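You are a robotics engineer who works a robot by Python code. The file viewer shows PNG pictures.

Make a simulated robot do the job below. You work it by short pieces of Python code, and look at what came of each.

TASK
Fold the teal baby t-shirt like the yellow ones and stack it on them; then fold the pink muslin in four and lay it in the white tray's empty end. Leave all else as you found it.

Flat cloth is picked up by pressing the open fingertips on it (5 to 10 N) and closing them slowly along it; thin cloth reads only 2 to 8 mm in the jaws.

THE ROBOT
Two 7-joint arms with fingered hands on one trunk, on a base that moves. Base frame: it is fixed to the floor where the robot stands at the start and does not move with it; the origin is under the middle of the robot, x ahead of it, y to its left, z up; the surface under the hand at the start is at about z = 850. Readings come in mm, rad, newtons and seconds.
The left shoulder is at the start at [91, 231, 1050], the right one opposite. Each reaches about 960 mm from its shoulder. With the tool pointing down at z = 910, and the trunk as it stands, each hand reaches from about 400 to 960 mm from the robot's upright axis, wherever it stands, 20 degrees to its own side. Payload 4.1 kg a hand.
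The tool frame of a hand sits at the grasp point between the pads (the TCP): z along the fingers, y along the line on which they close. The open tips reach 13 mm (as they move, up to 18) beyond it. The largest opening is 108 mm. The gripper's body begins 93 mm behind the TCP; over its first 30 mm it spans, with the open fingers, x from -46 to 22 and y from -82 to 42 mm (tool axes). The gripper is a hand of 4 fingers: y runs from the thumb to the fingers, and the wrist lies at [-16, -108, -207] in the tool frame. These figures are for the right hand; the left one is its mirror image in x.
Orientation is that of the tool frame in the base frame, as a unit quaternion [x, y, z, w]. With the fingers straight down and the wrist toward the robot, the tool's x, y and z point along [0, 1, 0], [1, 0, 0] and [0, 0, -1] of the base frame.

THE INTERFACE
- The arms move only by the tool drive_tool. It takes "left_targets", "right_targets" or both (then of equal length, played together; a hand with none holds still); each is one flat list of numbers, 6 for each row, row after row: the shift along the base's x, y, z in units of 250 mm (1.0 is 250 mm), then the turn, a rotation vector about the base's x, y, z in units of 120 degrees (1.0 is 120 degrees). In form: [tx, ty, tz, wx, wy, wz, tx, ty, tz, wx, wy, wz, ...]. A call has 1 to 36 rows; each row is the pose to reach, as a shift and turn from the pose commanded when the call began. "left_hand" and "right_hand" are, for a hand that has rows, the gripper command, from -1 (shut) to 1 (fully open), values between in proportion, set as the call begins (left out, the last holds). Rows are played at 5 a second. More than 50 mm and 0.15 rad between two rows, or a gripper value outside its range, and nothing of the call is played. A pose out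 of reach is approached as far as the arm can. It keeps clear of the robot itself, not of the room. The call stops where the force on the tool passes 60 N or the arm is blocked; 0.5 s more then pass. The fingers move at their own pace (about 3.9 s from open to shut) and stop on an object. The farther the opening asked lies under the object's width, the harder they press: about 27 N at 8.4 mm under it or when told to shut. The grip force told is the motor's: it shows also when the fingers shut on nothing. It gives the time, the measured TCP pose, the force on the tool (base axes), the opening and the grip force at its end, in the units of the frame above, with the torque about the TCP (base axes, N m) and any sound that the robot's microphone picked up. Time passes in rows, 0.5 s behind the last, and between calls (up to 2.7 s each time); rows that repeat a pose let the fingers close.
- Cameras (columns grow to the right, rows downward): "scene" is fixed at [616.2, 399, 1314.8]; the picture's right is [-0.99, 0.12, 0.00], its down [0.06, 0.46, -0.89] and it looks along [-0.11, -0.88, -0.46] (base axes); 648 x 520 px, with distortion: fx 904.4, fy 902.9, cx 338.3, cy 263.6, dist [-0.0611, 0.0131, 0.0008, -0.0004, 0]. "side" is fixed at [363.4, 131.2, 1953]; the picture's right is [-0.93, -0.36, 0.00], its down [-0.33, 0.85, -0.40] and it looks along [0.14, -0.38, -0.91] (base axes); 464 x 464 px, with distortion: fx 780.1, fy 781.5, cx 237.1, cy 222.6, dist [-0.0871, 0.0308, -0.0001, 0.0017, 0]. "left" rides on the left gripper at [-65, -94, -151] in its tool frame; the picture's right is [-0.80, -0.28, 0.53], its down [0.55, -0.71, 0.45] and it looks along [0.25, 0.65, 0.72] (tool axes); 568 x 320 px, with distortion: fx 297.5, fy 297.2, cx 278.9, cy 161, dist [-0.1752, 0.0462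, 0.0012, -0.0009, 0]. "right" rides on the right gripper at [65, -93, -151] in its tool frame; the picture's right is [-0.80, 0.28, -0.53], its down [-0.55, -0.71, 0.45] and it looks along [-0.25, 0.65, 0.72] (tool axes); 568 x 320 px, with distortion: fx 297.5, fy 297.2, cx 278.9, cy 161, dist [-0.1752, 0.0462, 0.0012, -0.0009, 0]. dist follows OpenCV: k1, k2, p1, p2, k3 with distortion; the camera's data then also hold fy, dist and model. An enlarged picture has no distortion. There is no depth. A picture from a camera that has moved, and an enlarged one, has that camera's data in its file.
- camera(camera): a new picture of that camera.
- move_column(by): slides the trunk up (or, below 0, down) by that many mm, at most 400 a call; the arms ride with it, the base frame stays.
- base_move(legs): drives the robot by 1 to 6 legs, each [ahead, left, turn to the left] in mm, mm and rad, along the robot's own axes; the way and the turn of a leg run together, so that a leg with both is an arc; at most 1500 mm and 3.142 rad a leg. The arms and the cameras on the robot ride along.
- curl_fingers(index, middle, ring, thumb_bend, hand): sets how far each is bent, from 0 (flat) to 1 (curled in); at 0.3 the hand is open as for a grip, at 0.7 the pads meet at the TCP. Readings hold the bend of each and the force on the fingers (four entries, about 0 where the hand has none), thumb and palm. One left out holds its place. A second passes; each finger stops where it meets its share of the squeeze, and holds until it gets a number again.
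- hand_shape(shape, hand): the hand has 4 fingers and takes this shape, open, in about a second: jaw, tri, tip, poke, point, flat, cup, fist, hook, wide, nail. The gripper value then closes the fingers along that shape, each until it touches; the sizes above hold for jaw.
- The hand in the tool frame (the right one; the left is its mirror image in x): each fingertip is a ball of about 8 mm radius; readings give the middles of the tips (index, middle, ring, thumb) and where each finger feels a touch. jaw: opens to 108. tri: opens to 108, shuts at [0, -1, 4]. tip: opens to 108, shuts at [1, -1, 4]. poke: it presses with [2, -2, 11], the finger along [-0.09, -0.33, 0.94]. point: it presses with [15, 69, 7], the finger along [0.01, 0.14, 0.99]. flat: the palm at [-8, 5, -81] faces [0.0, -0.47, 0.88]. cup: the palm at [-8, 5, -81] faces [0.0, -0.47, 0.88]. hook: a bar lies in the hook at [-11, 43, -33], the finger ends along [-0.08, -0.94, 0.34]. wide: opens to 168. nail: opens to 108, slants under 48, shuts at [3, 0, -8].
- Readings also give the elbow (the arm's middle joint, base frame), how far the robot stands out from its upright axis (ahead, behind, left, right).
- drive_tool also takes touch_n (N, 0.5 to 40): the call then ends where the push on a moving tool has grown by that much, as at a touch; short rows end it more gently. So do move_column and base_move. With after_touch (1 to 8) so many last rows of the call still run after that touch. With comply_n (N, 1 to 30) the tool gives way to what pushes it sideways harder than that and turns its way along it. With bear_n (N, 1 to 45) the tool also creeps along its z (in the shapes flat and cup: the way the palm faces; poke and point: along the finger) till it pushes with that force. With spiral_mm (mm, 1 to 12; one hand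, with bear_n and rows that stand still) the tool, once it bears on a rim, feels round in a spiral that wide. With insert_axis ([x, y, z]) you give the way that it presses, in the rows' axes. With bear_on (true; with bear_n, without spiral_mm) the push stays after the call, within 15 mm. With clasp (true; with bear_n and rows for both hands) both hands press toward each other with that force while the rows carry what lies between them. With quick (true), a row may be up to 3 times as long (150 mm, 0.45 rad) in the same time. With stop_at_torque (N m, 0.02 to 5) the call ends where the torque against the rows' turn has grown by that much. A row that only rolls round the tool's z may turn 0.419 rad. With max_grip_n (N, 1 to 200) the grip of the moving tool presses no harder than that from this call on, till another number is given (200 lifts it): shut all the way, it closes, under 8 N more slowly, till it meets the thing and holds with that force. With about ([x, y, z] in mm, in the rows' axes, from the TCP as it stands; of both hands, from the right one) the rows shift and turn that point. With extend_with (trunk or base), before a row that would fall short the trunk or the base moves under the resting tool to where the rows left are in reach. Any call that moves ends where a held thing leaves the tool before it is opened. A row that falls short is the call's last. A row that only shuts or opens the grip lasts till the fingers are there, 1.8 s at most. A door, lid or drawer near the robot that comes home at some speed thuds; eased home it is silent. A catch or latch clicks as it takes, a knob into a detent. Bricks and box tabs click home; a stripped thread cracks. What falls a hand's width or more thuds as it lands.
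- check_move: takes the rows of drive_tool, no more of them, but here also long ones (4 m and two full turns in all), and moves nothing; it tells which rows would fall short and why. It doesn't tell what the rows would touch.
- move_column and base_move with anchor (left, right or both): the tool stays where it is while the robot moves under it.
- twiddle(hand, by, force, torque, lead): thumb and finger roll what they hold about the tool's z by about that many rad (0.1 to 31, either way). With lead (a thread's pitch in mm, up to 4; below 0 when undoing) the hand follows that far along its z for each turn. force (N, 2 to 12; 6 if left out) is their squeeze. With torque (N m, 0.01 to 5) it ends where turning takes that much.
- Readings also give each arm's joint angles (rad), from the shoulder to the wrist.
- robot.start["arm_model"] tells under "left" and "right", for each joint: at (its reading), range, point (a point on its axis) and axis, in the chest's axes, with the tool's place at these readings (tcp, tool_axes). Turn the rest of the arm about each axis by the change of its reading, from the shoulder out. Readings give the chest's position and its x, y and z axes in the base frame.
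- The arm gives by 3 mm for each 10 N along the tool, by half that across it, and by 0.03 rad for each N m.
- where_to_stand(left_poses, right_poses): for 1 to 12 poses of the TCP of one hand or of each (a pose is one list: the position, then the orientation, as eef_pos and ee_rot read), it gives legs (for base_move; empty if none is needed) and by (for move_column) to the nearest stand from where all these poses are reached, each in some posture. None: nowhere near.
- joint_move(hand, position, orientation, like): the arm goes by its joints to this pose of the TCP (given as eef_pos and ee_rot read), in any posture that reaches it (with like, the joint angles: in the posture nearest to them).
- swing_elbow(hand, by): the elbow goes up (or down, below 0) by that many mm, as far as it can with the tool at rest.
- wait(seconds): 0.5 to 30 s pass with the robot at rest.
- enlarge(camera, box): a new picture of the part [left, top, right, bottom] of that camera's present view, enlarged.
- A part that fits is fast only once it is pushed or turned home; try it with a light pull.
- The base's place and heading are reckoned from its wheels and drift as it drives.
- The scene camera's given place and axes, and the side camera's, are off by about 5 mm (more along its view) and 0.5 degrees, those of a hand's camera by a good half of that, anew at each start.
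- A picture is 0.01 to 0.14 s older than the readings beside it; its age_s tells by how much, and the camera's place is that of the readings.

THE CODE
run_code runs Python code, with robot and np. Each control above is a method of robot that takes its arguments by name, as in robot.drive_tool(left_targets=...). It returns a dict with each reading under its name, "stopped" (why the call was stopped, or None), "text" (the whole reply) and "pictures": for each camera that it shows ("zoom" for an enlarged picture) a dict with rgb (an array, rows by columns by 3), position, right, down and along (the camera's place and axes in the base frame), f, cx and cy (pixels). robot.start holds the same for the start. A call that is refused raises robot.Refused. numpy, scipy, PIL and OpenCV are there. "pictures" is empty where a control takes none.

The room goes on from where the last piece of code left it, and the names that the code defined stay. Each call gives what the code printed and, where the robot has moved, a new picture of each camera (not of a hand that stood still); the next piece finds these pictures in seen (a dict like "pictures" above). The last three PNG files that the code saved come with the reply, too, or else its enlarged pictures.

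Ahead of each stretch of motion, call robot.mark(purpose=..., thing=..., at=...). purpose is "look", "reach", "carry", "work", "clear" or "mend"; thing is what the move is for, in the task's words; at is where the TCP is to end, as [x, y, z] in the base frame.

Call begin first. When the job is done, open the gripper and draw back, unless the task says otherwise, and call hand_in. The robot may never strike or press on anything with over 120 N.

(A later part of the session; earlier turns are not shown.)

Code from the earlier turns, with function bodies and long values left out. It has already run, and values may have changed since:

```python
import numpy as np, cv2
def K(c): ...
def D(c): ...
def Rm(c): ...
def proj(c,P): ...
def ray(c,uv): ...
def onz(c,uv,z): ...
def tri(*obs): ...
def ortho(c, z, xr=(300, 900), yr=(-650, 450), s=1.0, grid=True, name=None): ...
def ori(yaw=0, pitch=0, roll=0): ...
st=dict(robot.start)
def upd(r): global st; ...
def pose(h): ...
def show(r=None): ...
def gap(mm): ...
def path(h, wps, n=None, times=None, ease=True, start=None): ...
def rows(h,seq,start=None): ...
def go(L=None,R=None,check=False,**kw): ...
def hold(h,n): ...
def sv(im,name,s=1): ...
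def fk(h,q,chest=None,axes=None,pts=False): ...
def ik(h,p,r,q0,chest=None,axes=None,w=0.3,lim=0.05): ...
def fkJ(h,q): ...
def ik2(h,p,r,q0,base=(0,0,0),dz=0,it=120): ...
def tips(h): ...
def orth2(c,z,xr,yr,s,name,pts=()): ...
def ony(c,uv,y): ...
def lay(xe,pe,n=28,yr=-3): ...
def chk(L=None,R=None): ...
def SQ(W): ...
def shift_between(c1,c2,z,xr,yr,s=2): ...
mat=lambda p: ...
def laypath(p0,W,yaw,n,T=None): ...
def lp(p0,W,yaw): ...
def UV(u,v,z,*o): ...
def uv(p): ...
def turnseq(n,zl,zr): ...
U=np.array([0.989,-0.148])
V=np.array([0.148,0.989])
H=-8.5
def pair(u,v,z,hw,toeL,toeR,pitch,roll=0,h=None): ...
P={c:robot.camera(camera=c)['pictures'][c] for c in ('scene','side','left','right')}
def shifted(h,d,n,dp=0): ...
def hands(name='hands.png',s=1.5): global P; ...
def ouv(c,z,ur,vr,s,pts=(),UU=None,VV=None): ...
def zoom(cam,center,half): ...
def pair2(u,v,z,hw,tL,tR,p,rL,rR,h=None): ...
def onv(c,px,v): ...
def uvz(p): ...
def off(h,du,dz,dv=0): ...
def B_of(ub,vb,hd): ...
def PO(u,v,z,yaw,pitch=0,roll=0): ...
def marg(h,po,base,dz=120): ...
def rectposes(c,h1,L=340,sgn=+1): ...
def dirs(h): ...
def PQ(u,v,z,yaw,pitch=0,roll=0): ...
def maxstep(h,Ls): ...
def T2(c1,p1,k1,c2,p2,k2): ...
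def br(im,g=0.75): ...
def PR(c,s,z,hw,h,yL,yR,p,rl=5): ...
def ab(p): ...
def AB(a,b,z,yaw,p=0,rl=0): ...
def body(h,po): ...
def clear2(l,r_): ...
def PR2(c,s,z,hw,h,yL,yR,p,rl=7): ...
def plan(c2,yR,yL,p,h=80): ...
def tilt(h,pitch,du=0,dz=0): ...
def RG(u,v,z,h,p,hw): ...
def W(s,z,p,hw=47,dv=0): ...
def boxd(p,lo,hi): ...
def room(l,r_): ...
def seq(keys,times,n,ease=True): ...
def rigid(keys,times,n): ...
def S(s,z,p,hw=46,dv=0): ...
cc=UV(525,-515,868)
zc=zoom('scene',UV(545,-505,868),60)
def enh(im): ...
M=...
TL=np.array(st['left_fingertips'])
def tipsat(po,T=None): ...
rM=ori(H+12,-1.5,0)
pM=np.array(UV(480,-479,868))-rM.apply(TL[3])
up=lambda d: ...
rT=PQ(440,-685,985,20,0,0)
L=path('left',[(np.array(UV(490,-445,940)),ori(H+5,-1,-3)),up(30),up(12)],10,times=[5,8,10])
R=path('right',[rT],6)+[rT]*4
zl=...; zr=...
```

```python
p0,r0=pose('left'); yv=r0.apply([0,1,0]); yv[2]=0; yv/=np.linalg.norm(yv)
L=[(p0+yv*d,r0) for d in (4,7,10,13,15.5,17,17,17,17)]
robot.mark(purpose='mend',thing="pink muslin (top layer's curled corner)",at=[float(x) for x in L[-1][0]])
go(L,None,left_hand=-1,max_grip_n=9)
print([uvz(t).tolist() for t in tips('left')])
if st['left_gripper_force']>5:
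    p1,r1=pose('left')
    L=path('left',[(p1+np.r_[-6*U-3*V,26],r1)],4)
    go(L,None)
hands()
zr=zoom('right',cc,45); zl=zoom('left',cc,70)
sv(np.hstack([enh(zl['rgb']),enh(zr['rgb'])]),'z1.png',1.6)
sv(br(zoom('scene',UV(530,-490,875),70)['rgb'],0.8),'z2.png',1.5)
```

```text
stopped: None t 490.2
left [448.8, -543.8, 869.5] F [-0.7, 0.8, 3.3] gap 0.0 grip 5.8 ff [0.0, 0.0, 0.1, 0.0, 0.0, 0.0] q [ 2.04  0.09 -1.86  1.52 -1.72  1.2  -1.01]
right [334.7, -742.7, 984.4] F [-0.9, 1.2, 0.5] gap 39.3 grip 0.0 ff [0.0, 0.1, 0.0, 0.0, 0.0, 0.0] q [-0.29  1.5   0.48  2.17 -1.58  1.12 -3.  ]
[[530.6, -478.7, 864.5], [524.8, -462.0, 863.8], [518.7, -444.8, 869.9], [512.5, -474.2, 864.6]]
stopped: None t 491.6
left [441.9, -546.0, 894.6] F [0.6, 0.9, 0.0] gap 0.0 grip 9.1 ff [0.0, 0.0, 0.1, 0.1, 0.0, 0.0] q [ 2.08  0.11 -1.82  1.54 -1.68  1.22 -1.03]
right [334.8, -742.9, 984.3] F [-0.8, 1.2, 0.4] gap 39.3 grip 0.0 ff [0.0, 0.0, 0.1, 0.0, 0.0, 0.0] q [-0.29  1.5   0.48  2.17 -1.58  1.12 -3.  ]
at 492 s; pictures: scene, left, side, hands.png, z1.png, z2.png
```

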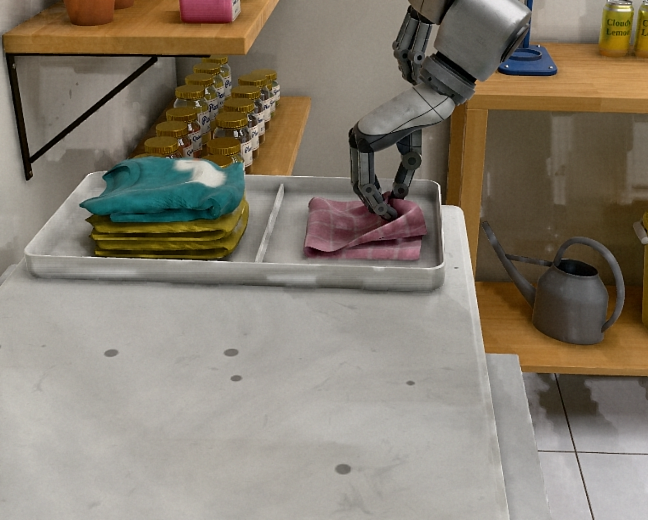

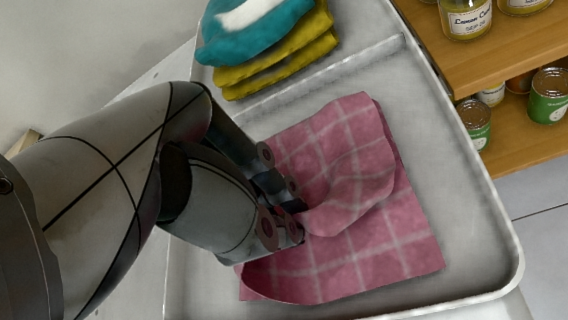

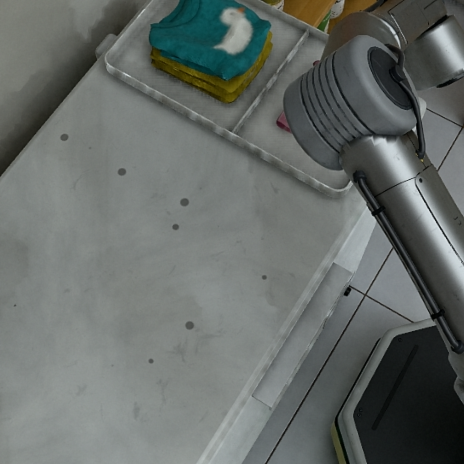

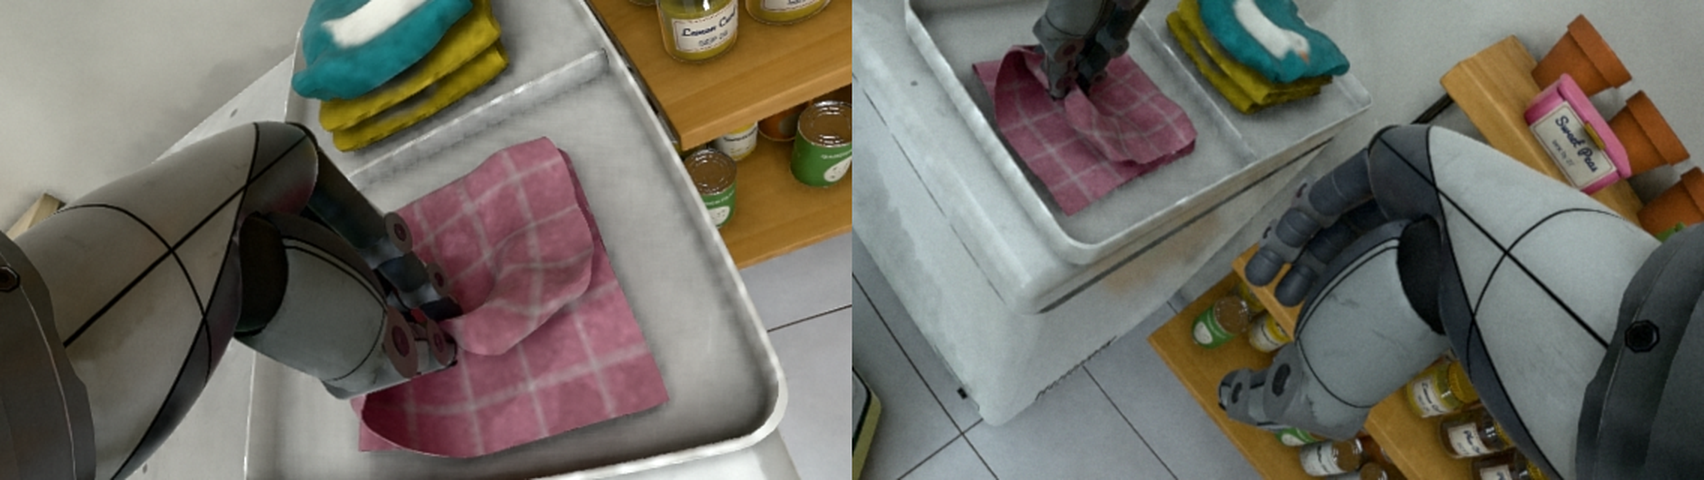

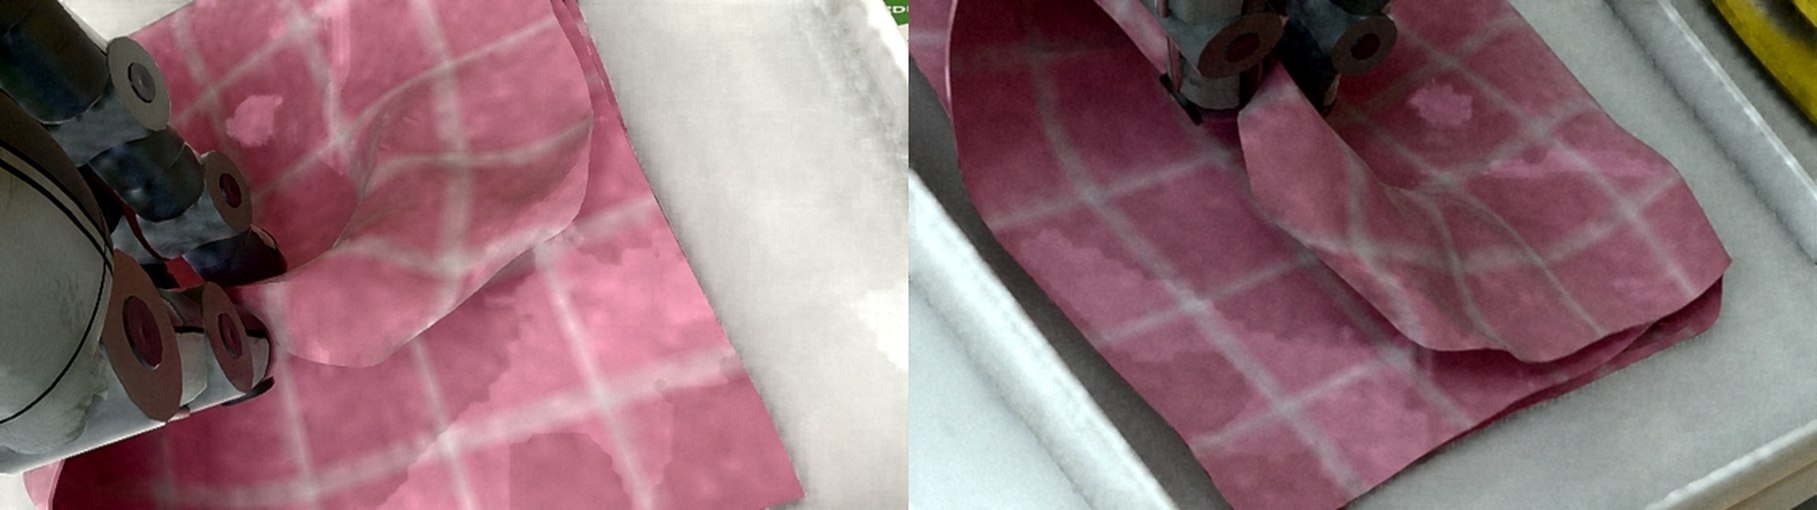

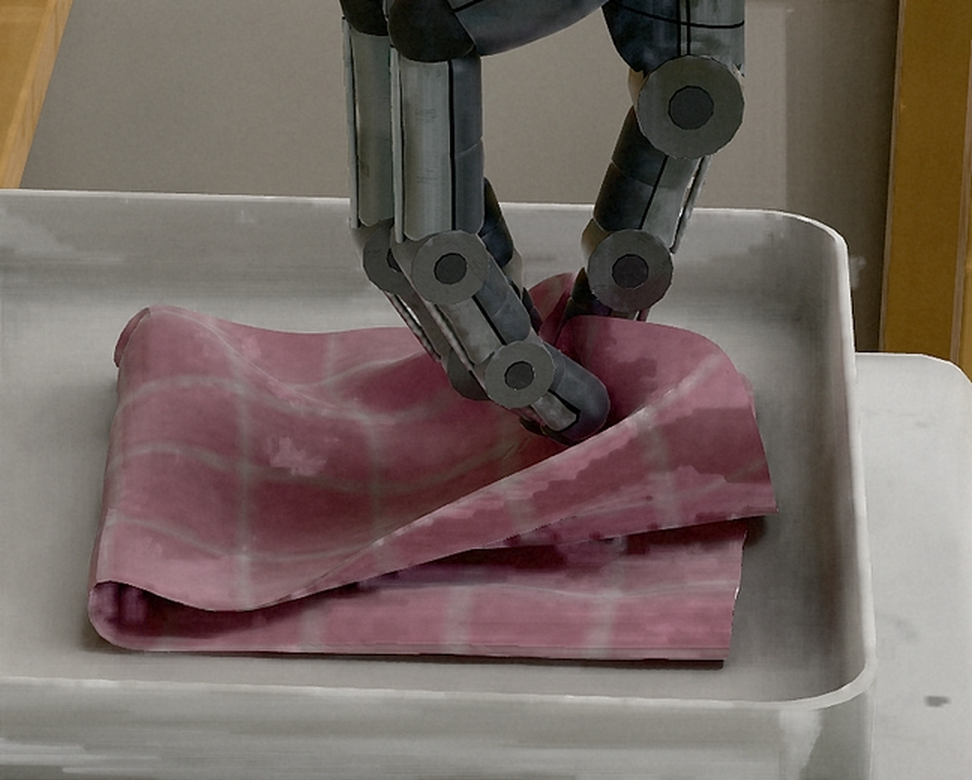

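```python
zr=zoom('right',UV(520,-495,872),36); zl=zoom('left',UV(525,-505,875),55)
sv(enh(zr['rgb']),'a.png',2.6); sv(enh(zl['rgb']),'b.png',2.6)
pts=list(tips('left'))
sv(np.hstack([ouv(P['left'],858,(440,660),(-600,-380),3,pts),ouv(zoom('right',UV(540,-480,860),70),858,(440,660),(-600,-380),3,pts)]),'o.png',1)
print(uvz(pose('left')[0]),[uvz(t).tolist() for t in tips('left')])
```

```text
[ 517.8 -474.6  894.6] [[523.0, -483.4, 889.5], [518.1, -464.8, 889.4], [512.2, -448.0, 895.0], [508.4, -477.5, 890.7]]
at 492 s; pictures: a.png, b.png, o.png
```

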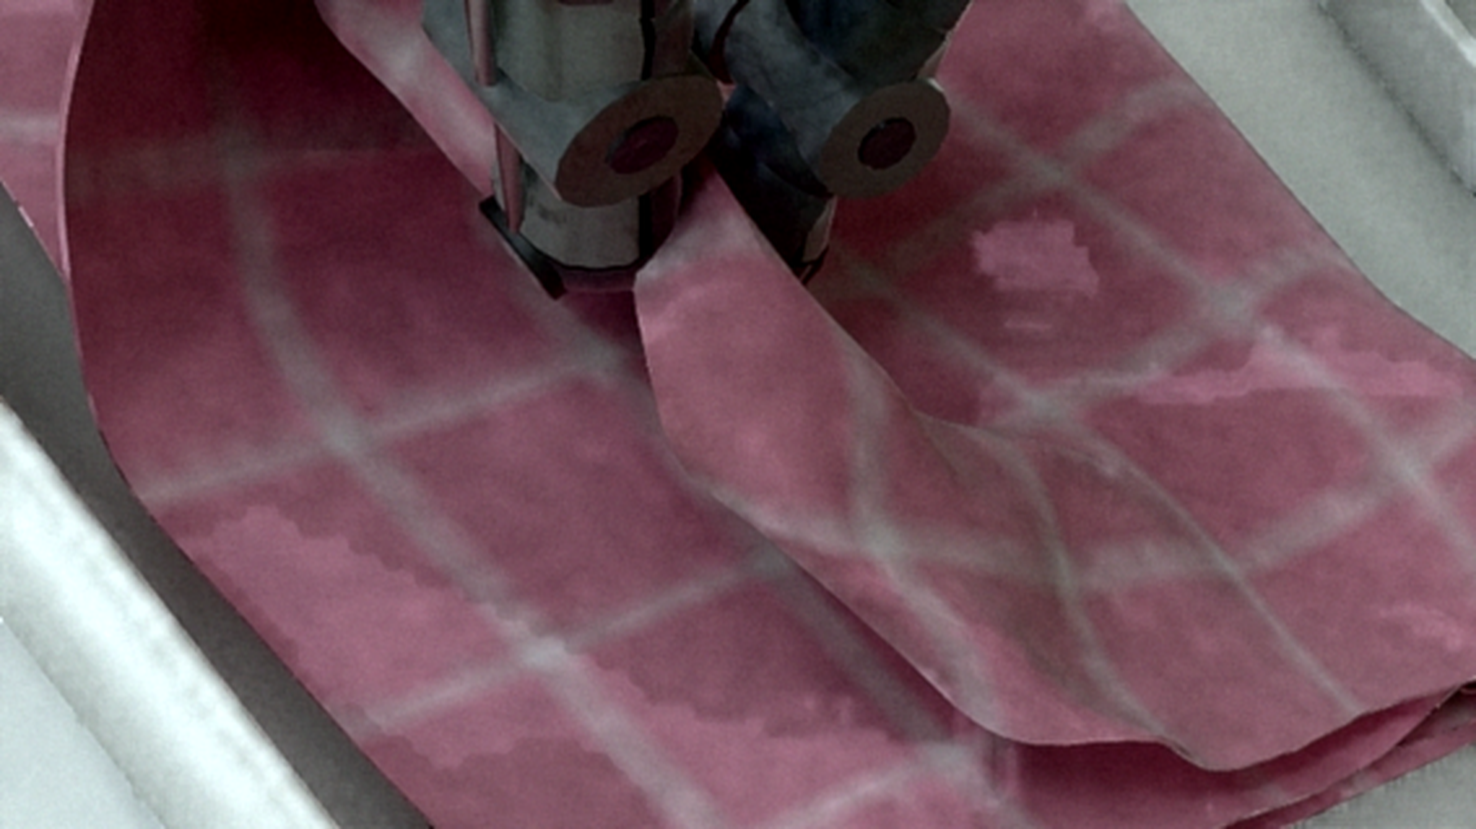

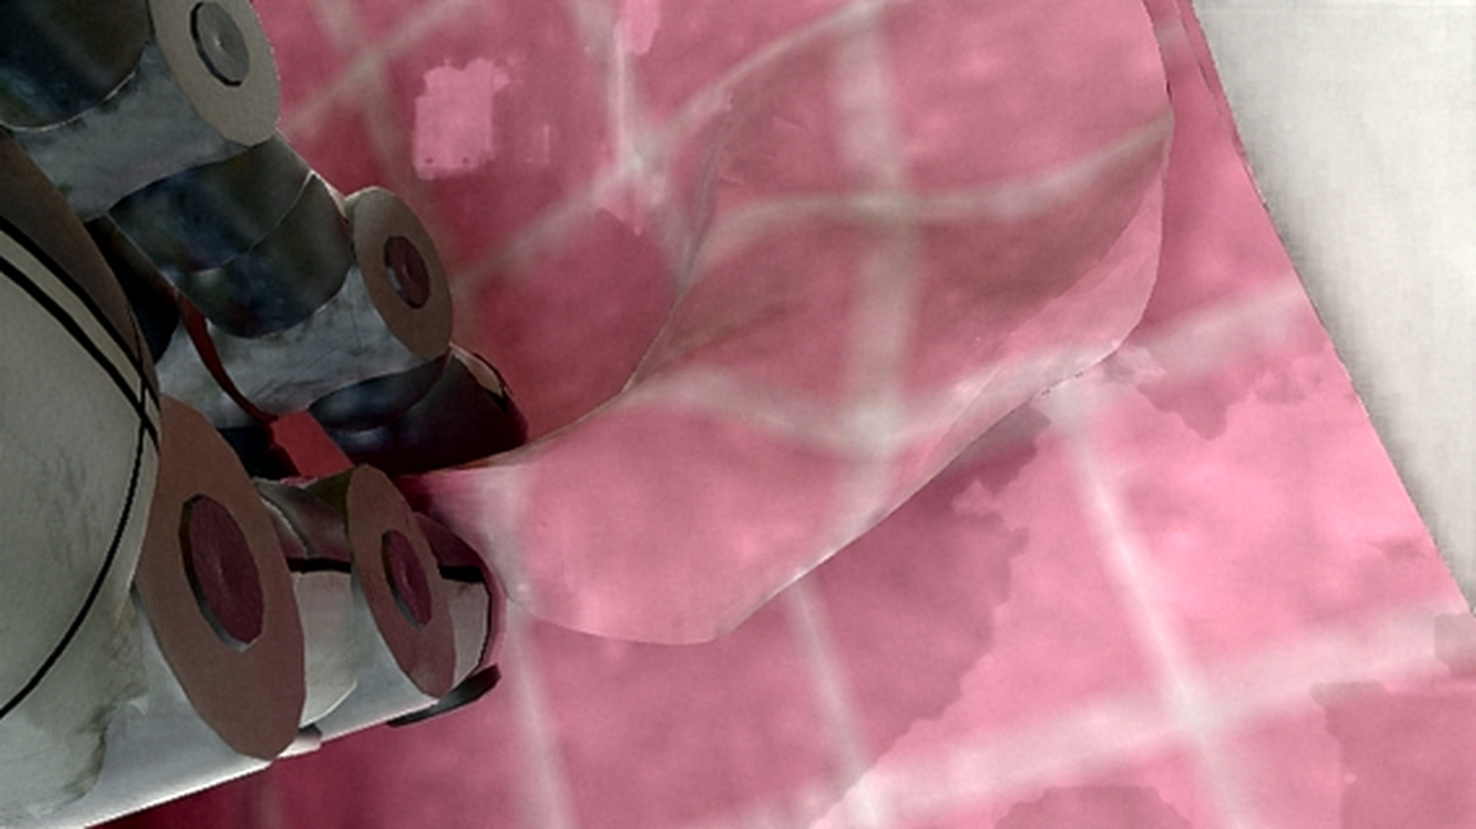

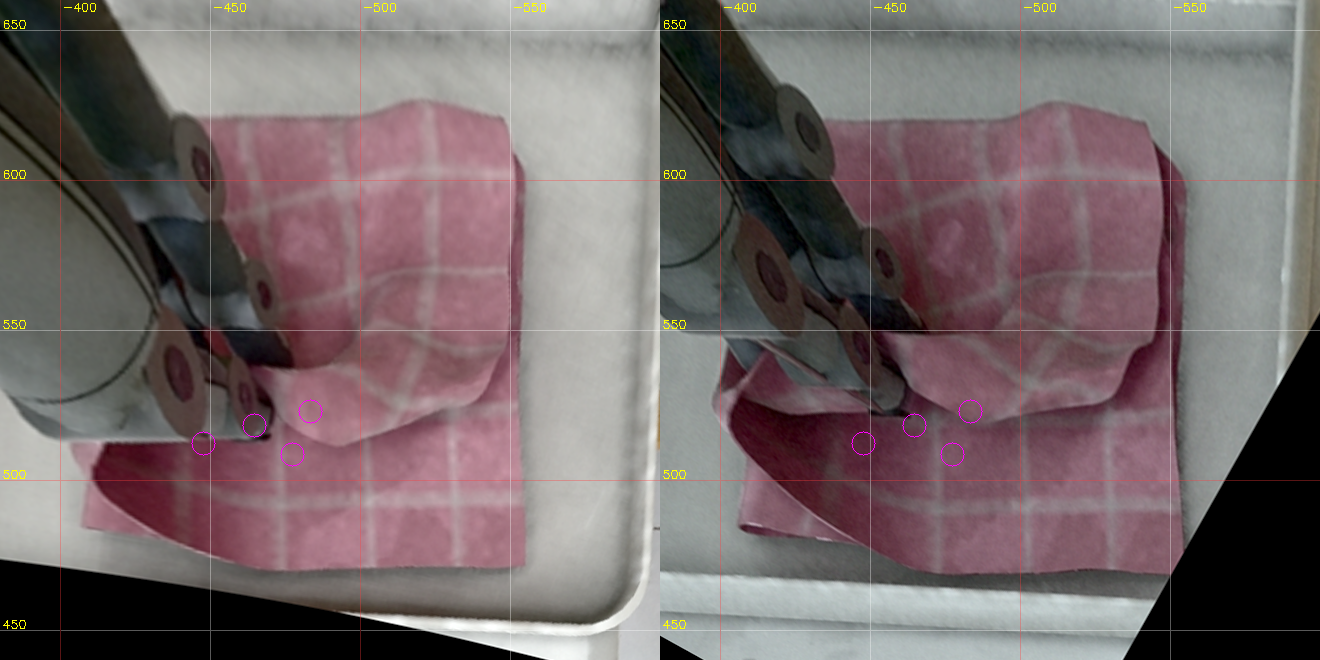

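```python
tg=(np.array(UV(514,-470,912)),ori(H+10,-42,0))
L=path('left',[tg],8)
print(chk(L,None),room(tg,pose('right')),maxstep('left',L))
if chk(L,None).startswith('every row'):
    robot.mark(purpose='mend',thing="pink muslin (top layer's curled corner)",at=[float(x) for x in tg[0]])
    go(L,None)
    hands()
    zr=zoom('right',UV(520,-495,875),48); zl=zoom('left',UV(515,-505,880),70)
    sv(np.hstack([enh(zl['rgb']),enh(zr['rgb'])]),'z1.png',1.6)
    sv(br(zoom('scene',UV(530,-490,875),70)['rgb'],0.8),'z2.png',1.5)
```

```text
every row is in reach {'stack': 70, 'shelf': 127, 'divider': 59, 'nrim': 48, 'lrim': 68, 'rrim': 112} (np.float64(2.9), 0.112)
stopped: None t 493.7
left [439.6, -539.8, 912.4] F [0.8, 1.6, -0.8] gap 0.0 grip 8.3 ff [0.0, 0.0, 0.0, 0.0, 0.0, 0.0] q [ 1.74  0.28 -1.62  1.23 -1.2   1.3  -1.74]
right [334.9, -742.7, 984.4] F [-1.2, 1.1, 0.0] gap 39.3 grip 0.0 ff [0.0, 0.0, 0.1, 0.1, 0.1, 0.0] q [-0.29  1.5   0.49  2.17 -1.58  1.13 -3.  ]
at 494 s; pictures: scene, left, side, hands.png, z1.png, z2.png
```

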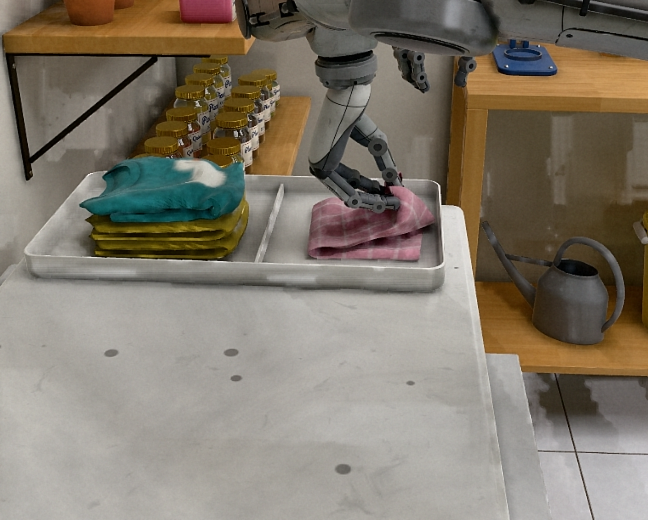

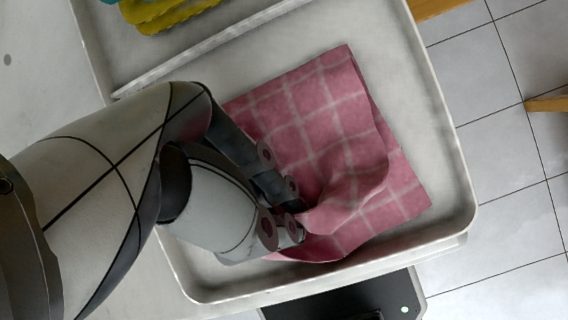

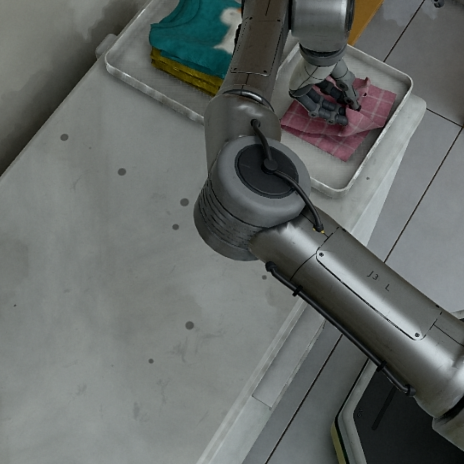

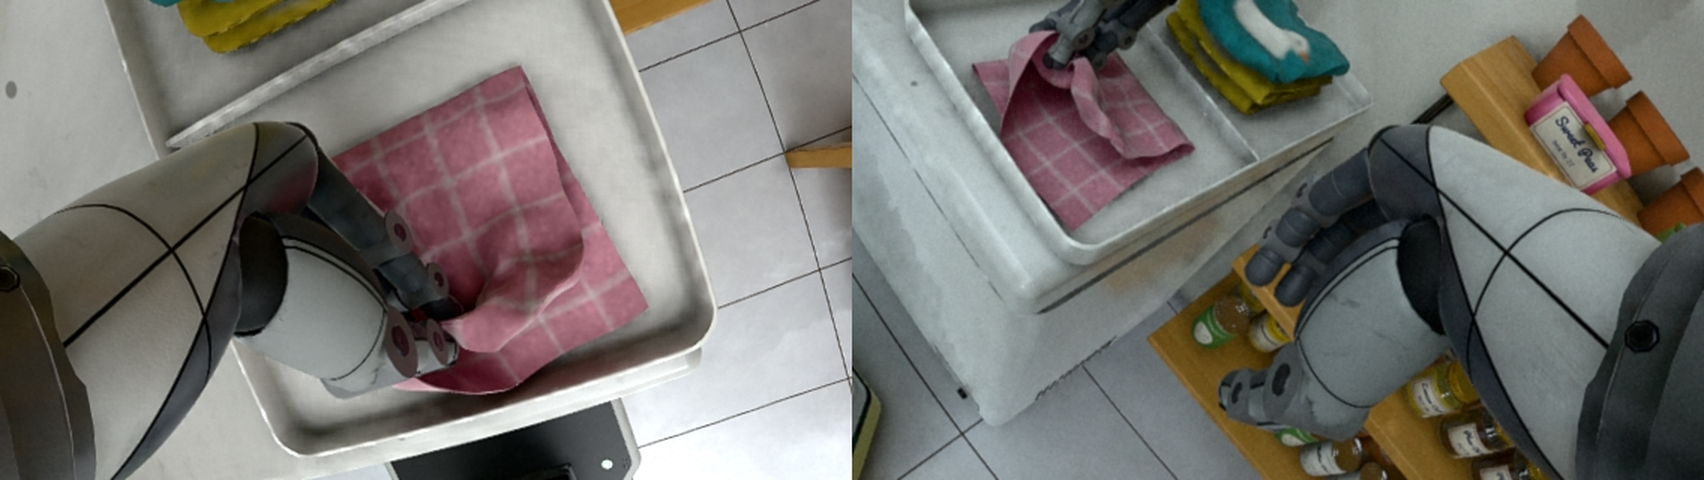

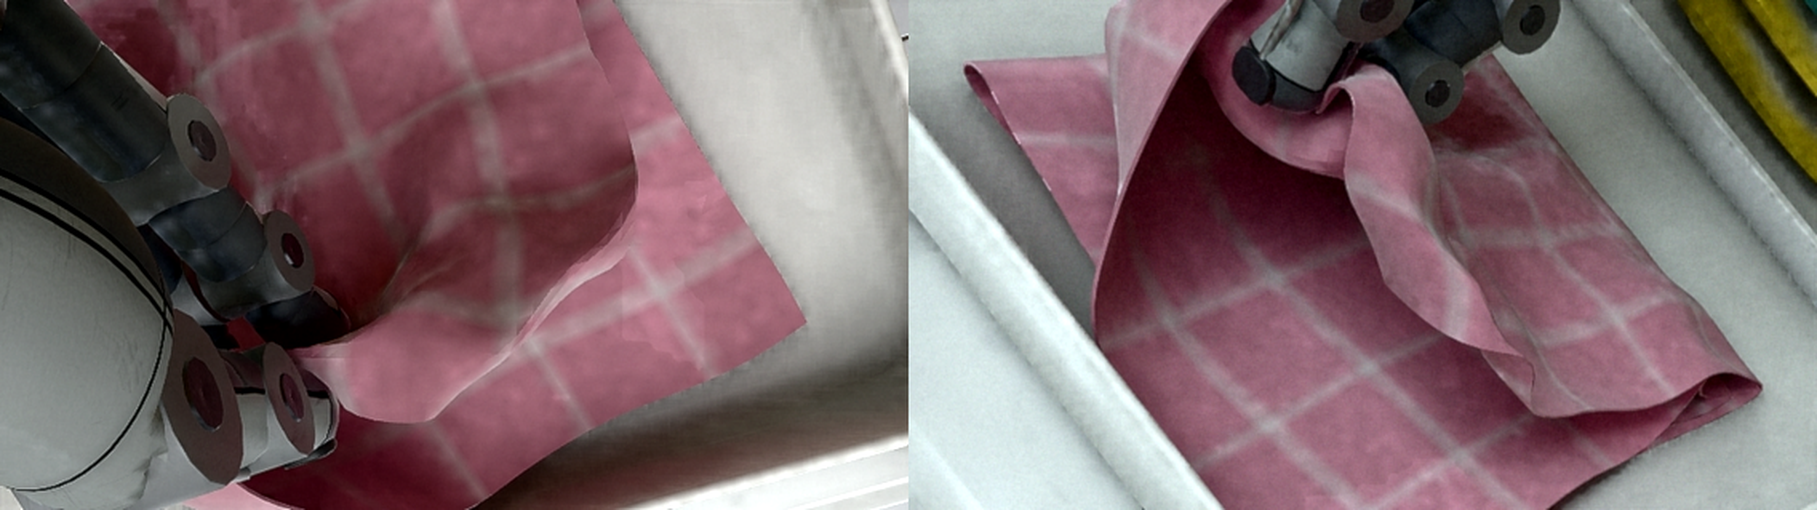

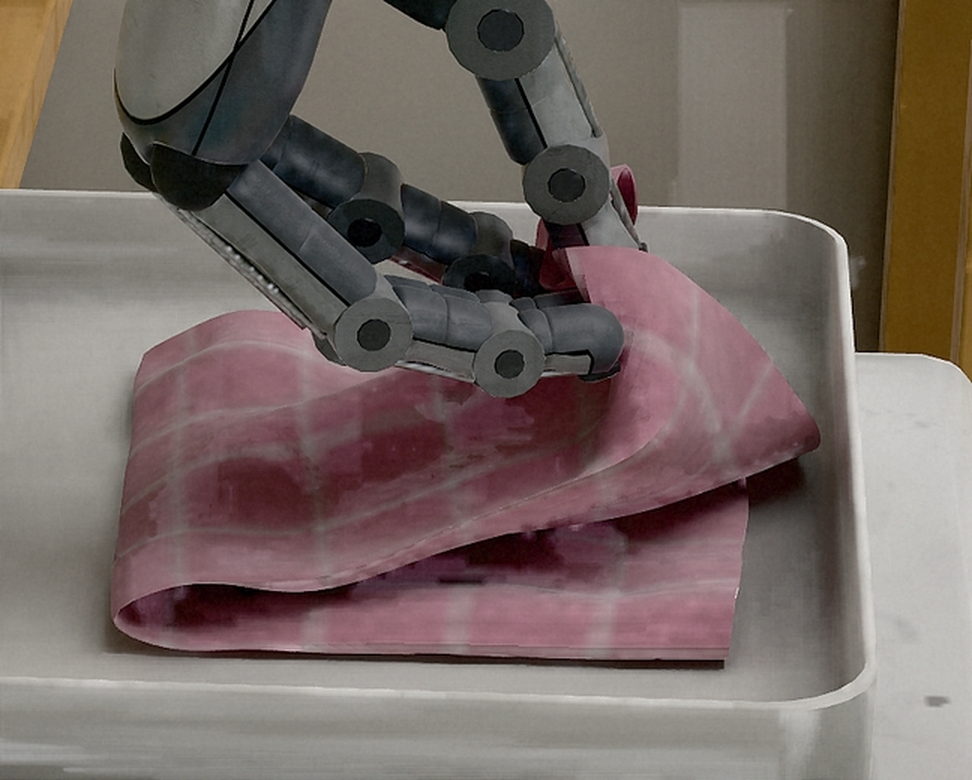

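```python
zr=zoom('right',UV(522,-510,880),28); zl=zoom('left',UV(520,-505,885),50); zs=zoom('side',UV(520,-490,885),40)
sv(enh(zr['rgb']),'a.png',2.6); sv(enh(zl['rgb']),'b.png',2.6); sv(enh(zs['rgb']),'c.png',2.2)
```

```text
at 494 s; pictures: a.png, b.png, c.png
```

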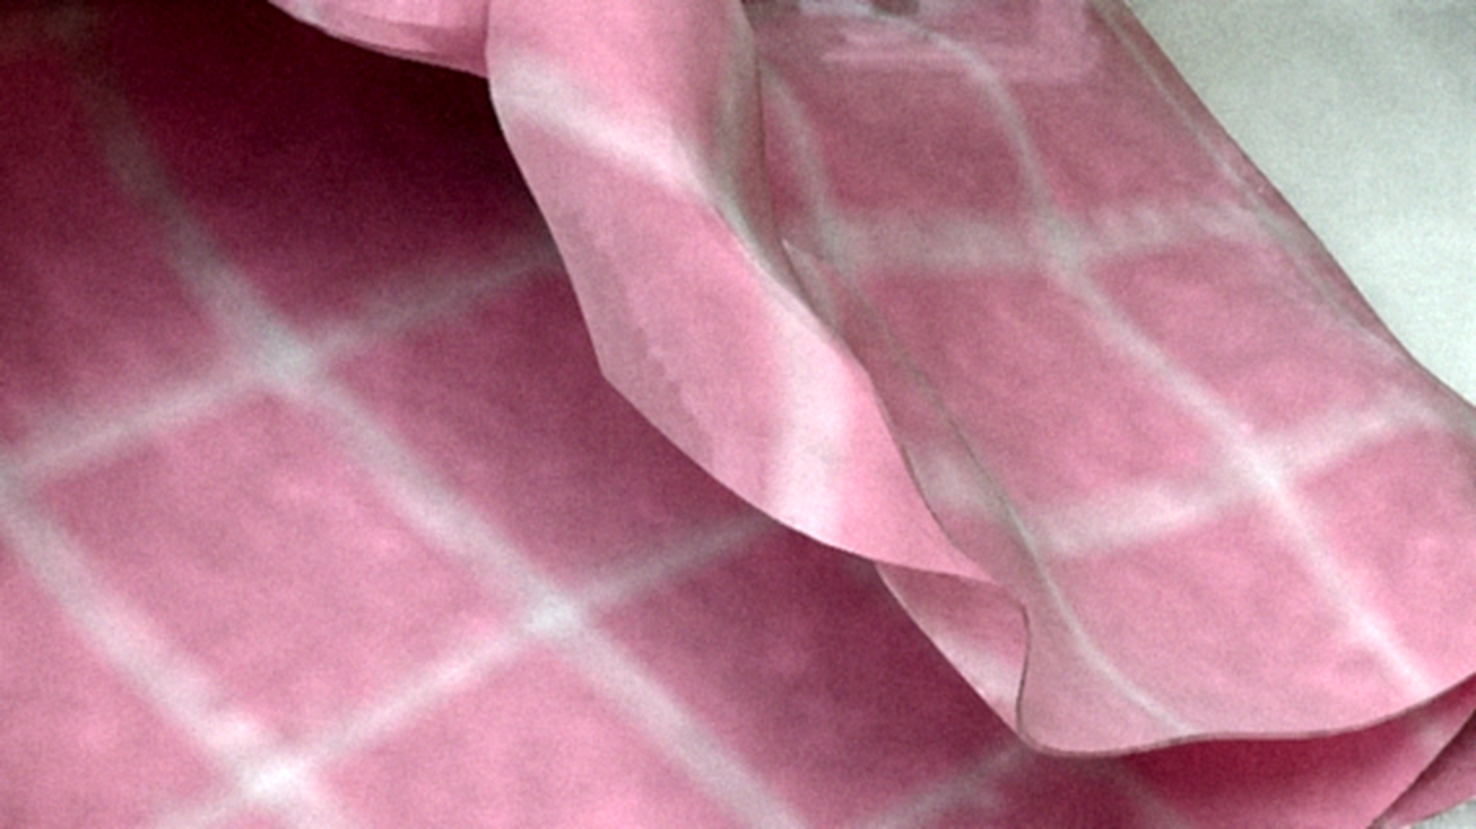

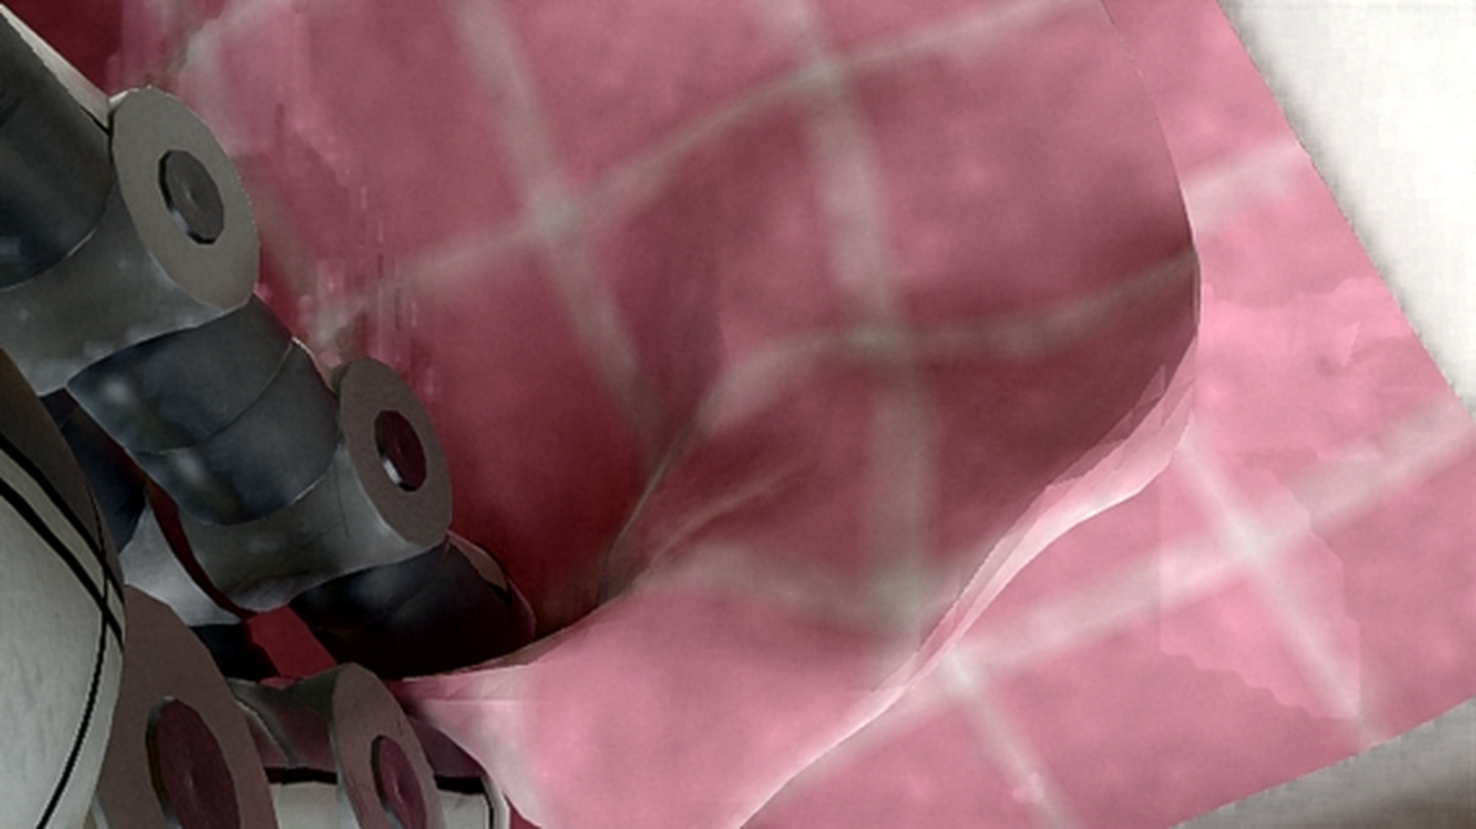

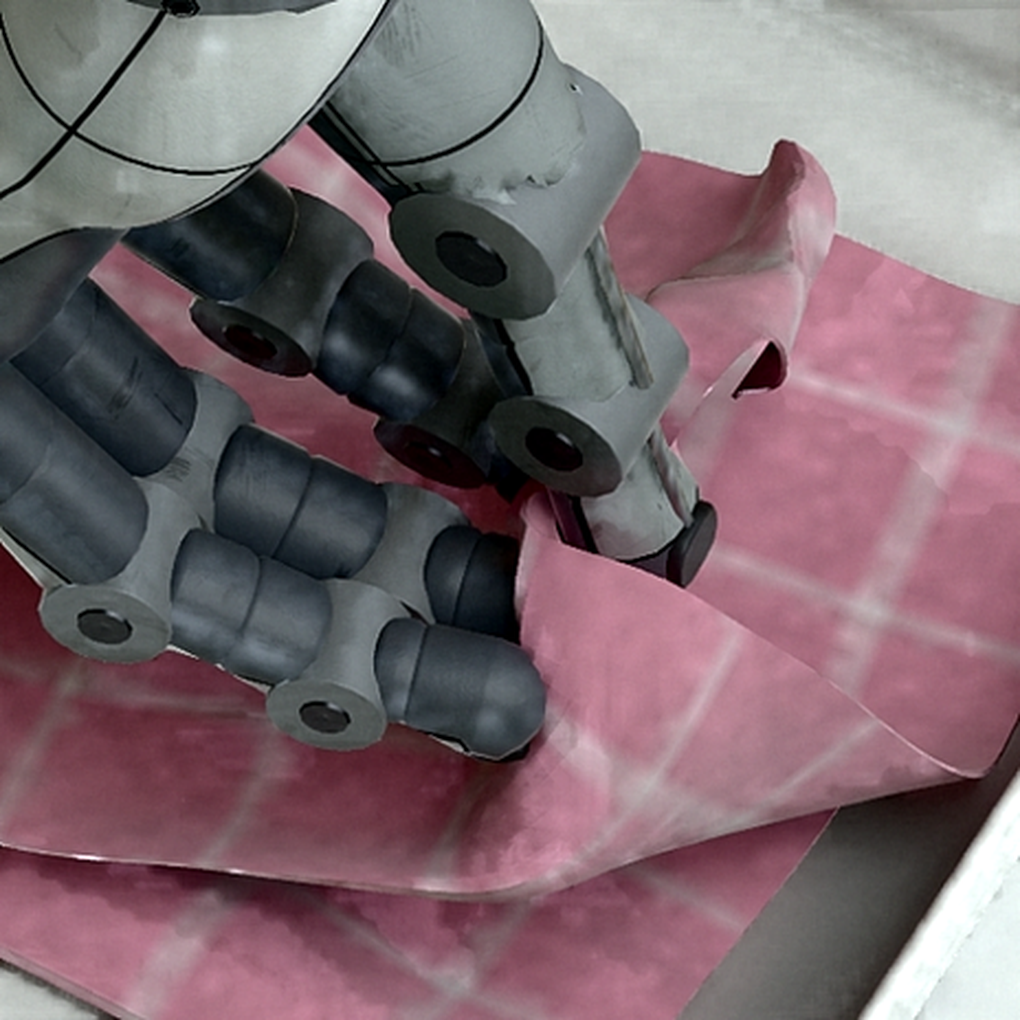

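```python
def epi(c1,px,c2,sc1,sc2,zs_=(860,870,880,890,900,910,920)):
    out=[]
    for z in zs_:
        p=onz(c1,np.array([px],float)/sc1,z)[0]; out.append((z,uv(p).round().tolist(),(proj(c2,p)[0]*sc2).round().tolist()))
    return out
A=cv2.resize(enh(zr['rgb']),None,fx=2.6,fy=2.6,interpolation=cv2.INTER_CUBIC); B=cv2.resize(enh(zl['rgb']),None,fx=2.6,fy=2.6,interpolation=cv2.INTER_CUBIC); C=cv2.resize(enh(zs['rgb']),None,fx=2.2,fy=2.2,interpolation=cv2.INTER_CUBIC)
cols=[(255,255,0),(0,255,255),(0,255,0),(0,0,255),(255,128,0),(255,255,255)]
for i,px in enumerate([(1000,580),(605,375),(800,530),(495,80),(1030,740),(545,615)]):
    cv2.circle(A,px,8,cols[i],2)
    for im,c2,s2 in((B,zl,2.6),(C,zs,2.2)):
        for z,q,w in epi(zr,px,c2,2.6,s2):
            cv2.circle(im,(int(w[0]),int(w[1])),4,cols[i],-1); cv2.putText(im,str(z%100),(int(w[0])+5,int(w[1])-4),0,0.5,cols[i],1)
    print(px,[(z,q) for z,q,w in epi(zr,px,zl,2.6,2.6)])
sv(A,'a.png',1); sv(B,'b.png',1); sv(C,'c.png',1)
```

```text
(1000, 580) [(860, [546.0, -519.0]), (870, [539.0, -524.0]), (880, [531.0, -529.0]), (890, [523.0, -534.0]), (900, [515.0, -539.0]), (910, [507.0, -544.0]), (920, [499.0, -549.0])]
(605, 375) [(860, [529.0, -489.0]), (870, [522.0, -495.0]), (880, [514.0, -501.0]), (890, [507.0, -507.0]), (900, [500.0, -513.0]), (910, [493.0, -519.0]), (920, [486.0, -525.0])]
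(800, 530) [(860, [534.0, -508.0]), (870, [526.0, -513.0]), (880, [519.0, -519.0]), (890, [512.0, -524.0]), (900, [504.0, -530.0]), (910, [497.0, -535.0]), (920, [489.0, -540.0])]
(495, 80) [(860, [541.0, -459.0]), (870, [533.0, -466.0]), (880, [525.0, -473.0]), (890, [518.0, -480.0]), (900, [510.0, -488.0]), (910, [502.0, -495.0]), (920, [495.0, -502.0])]
(1030, 740) [(860, [537.0, -533.0]), (870, [530.0, -538.0]), (880, [522.0, -542.0]), (890, [515.0, -547.0]), (900, [507.0, -551.0]), (910, [500.0, -556.0]), (920, [492.0, -560.0])]
(545, 615) [(860, [509.0, -507.0]), (870, [502.0, -512.0]), (880, [496.0, -518.0]), (890, [489.0, -523.0]), (900, [483.0, -529.0]), (910, [476.0, -534.0]), (920, [470.0, -540.0])]
at 494 s; pictures: a.png, b.png, c.png
```

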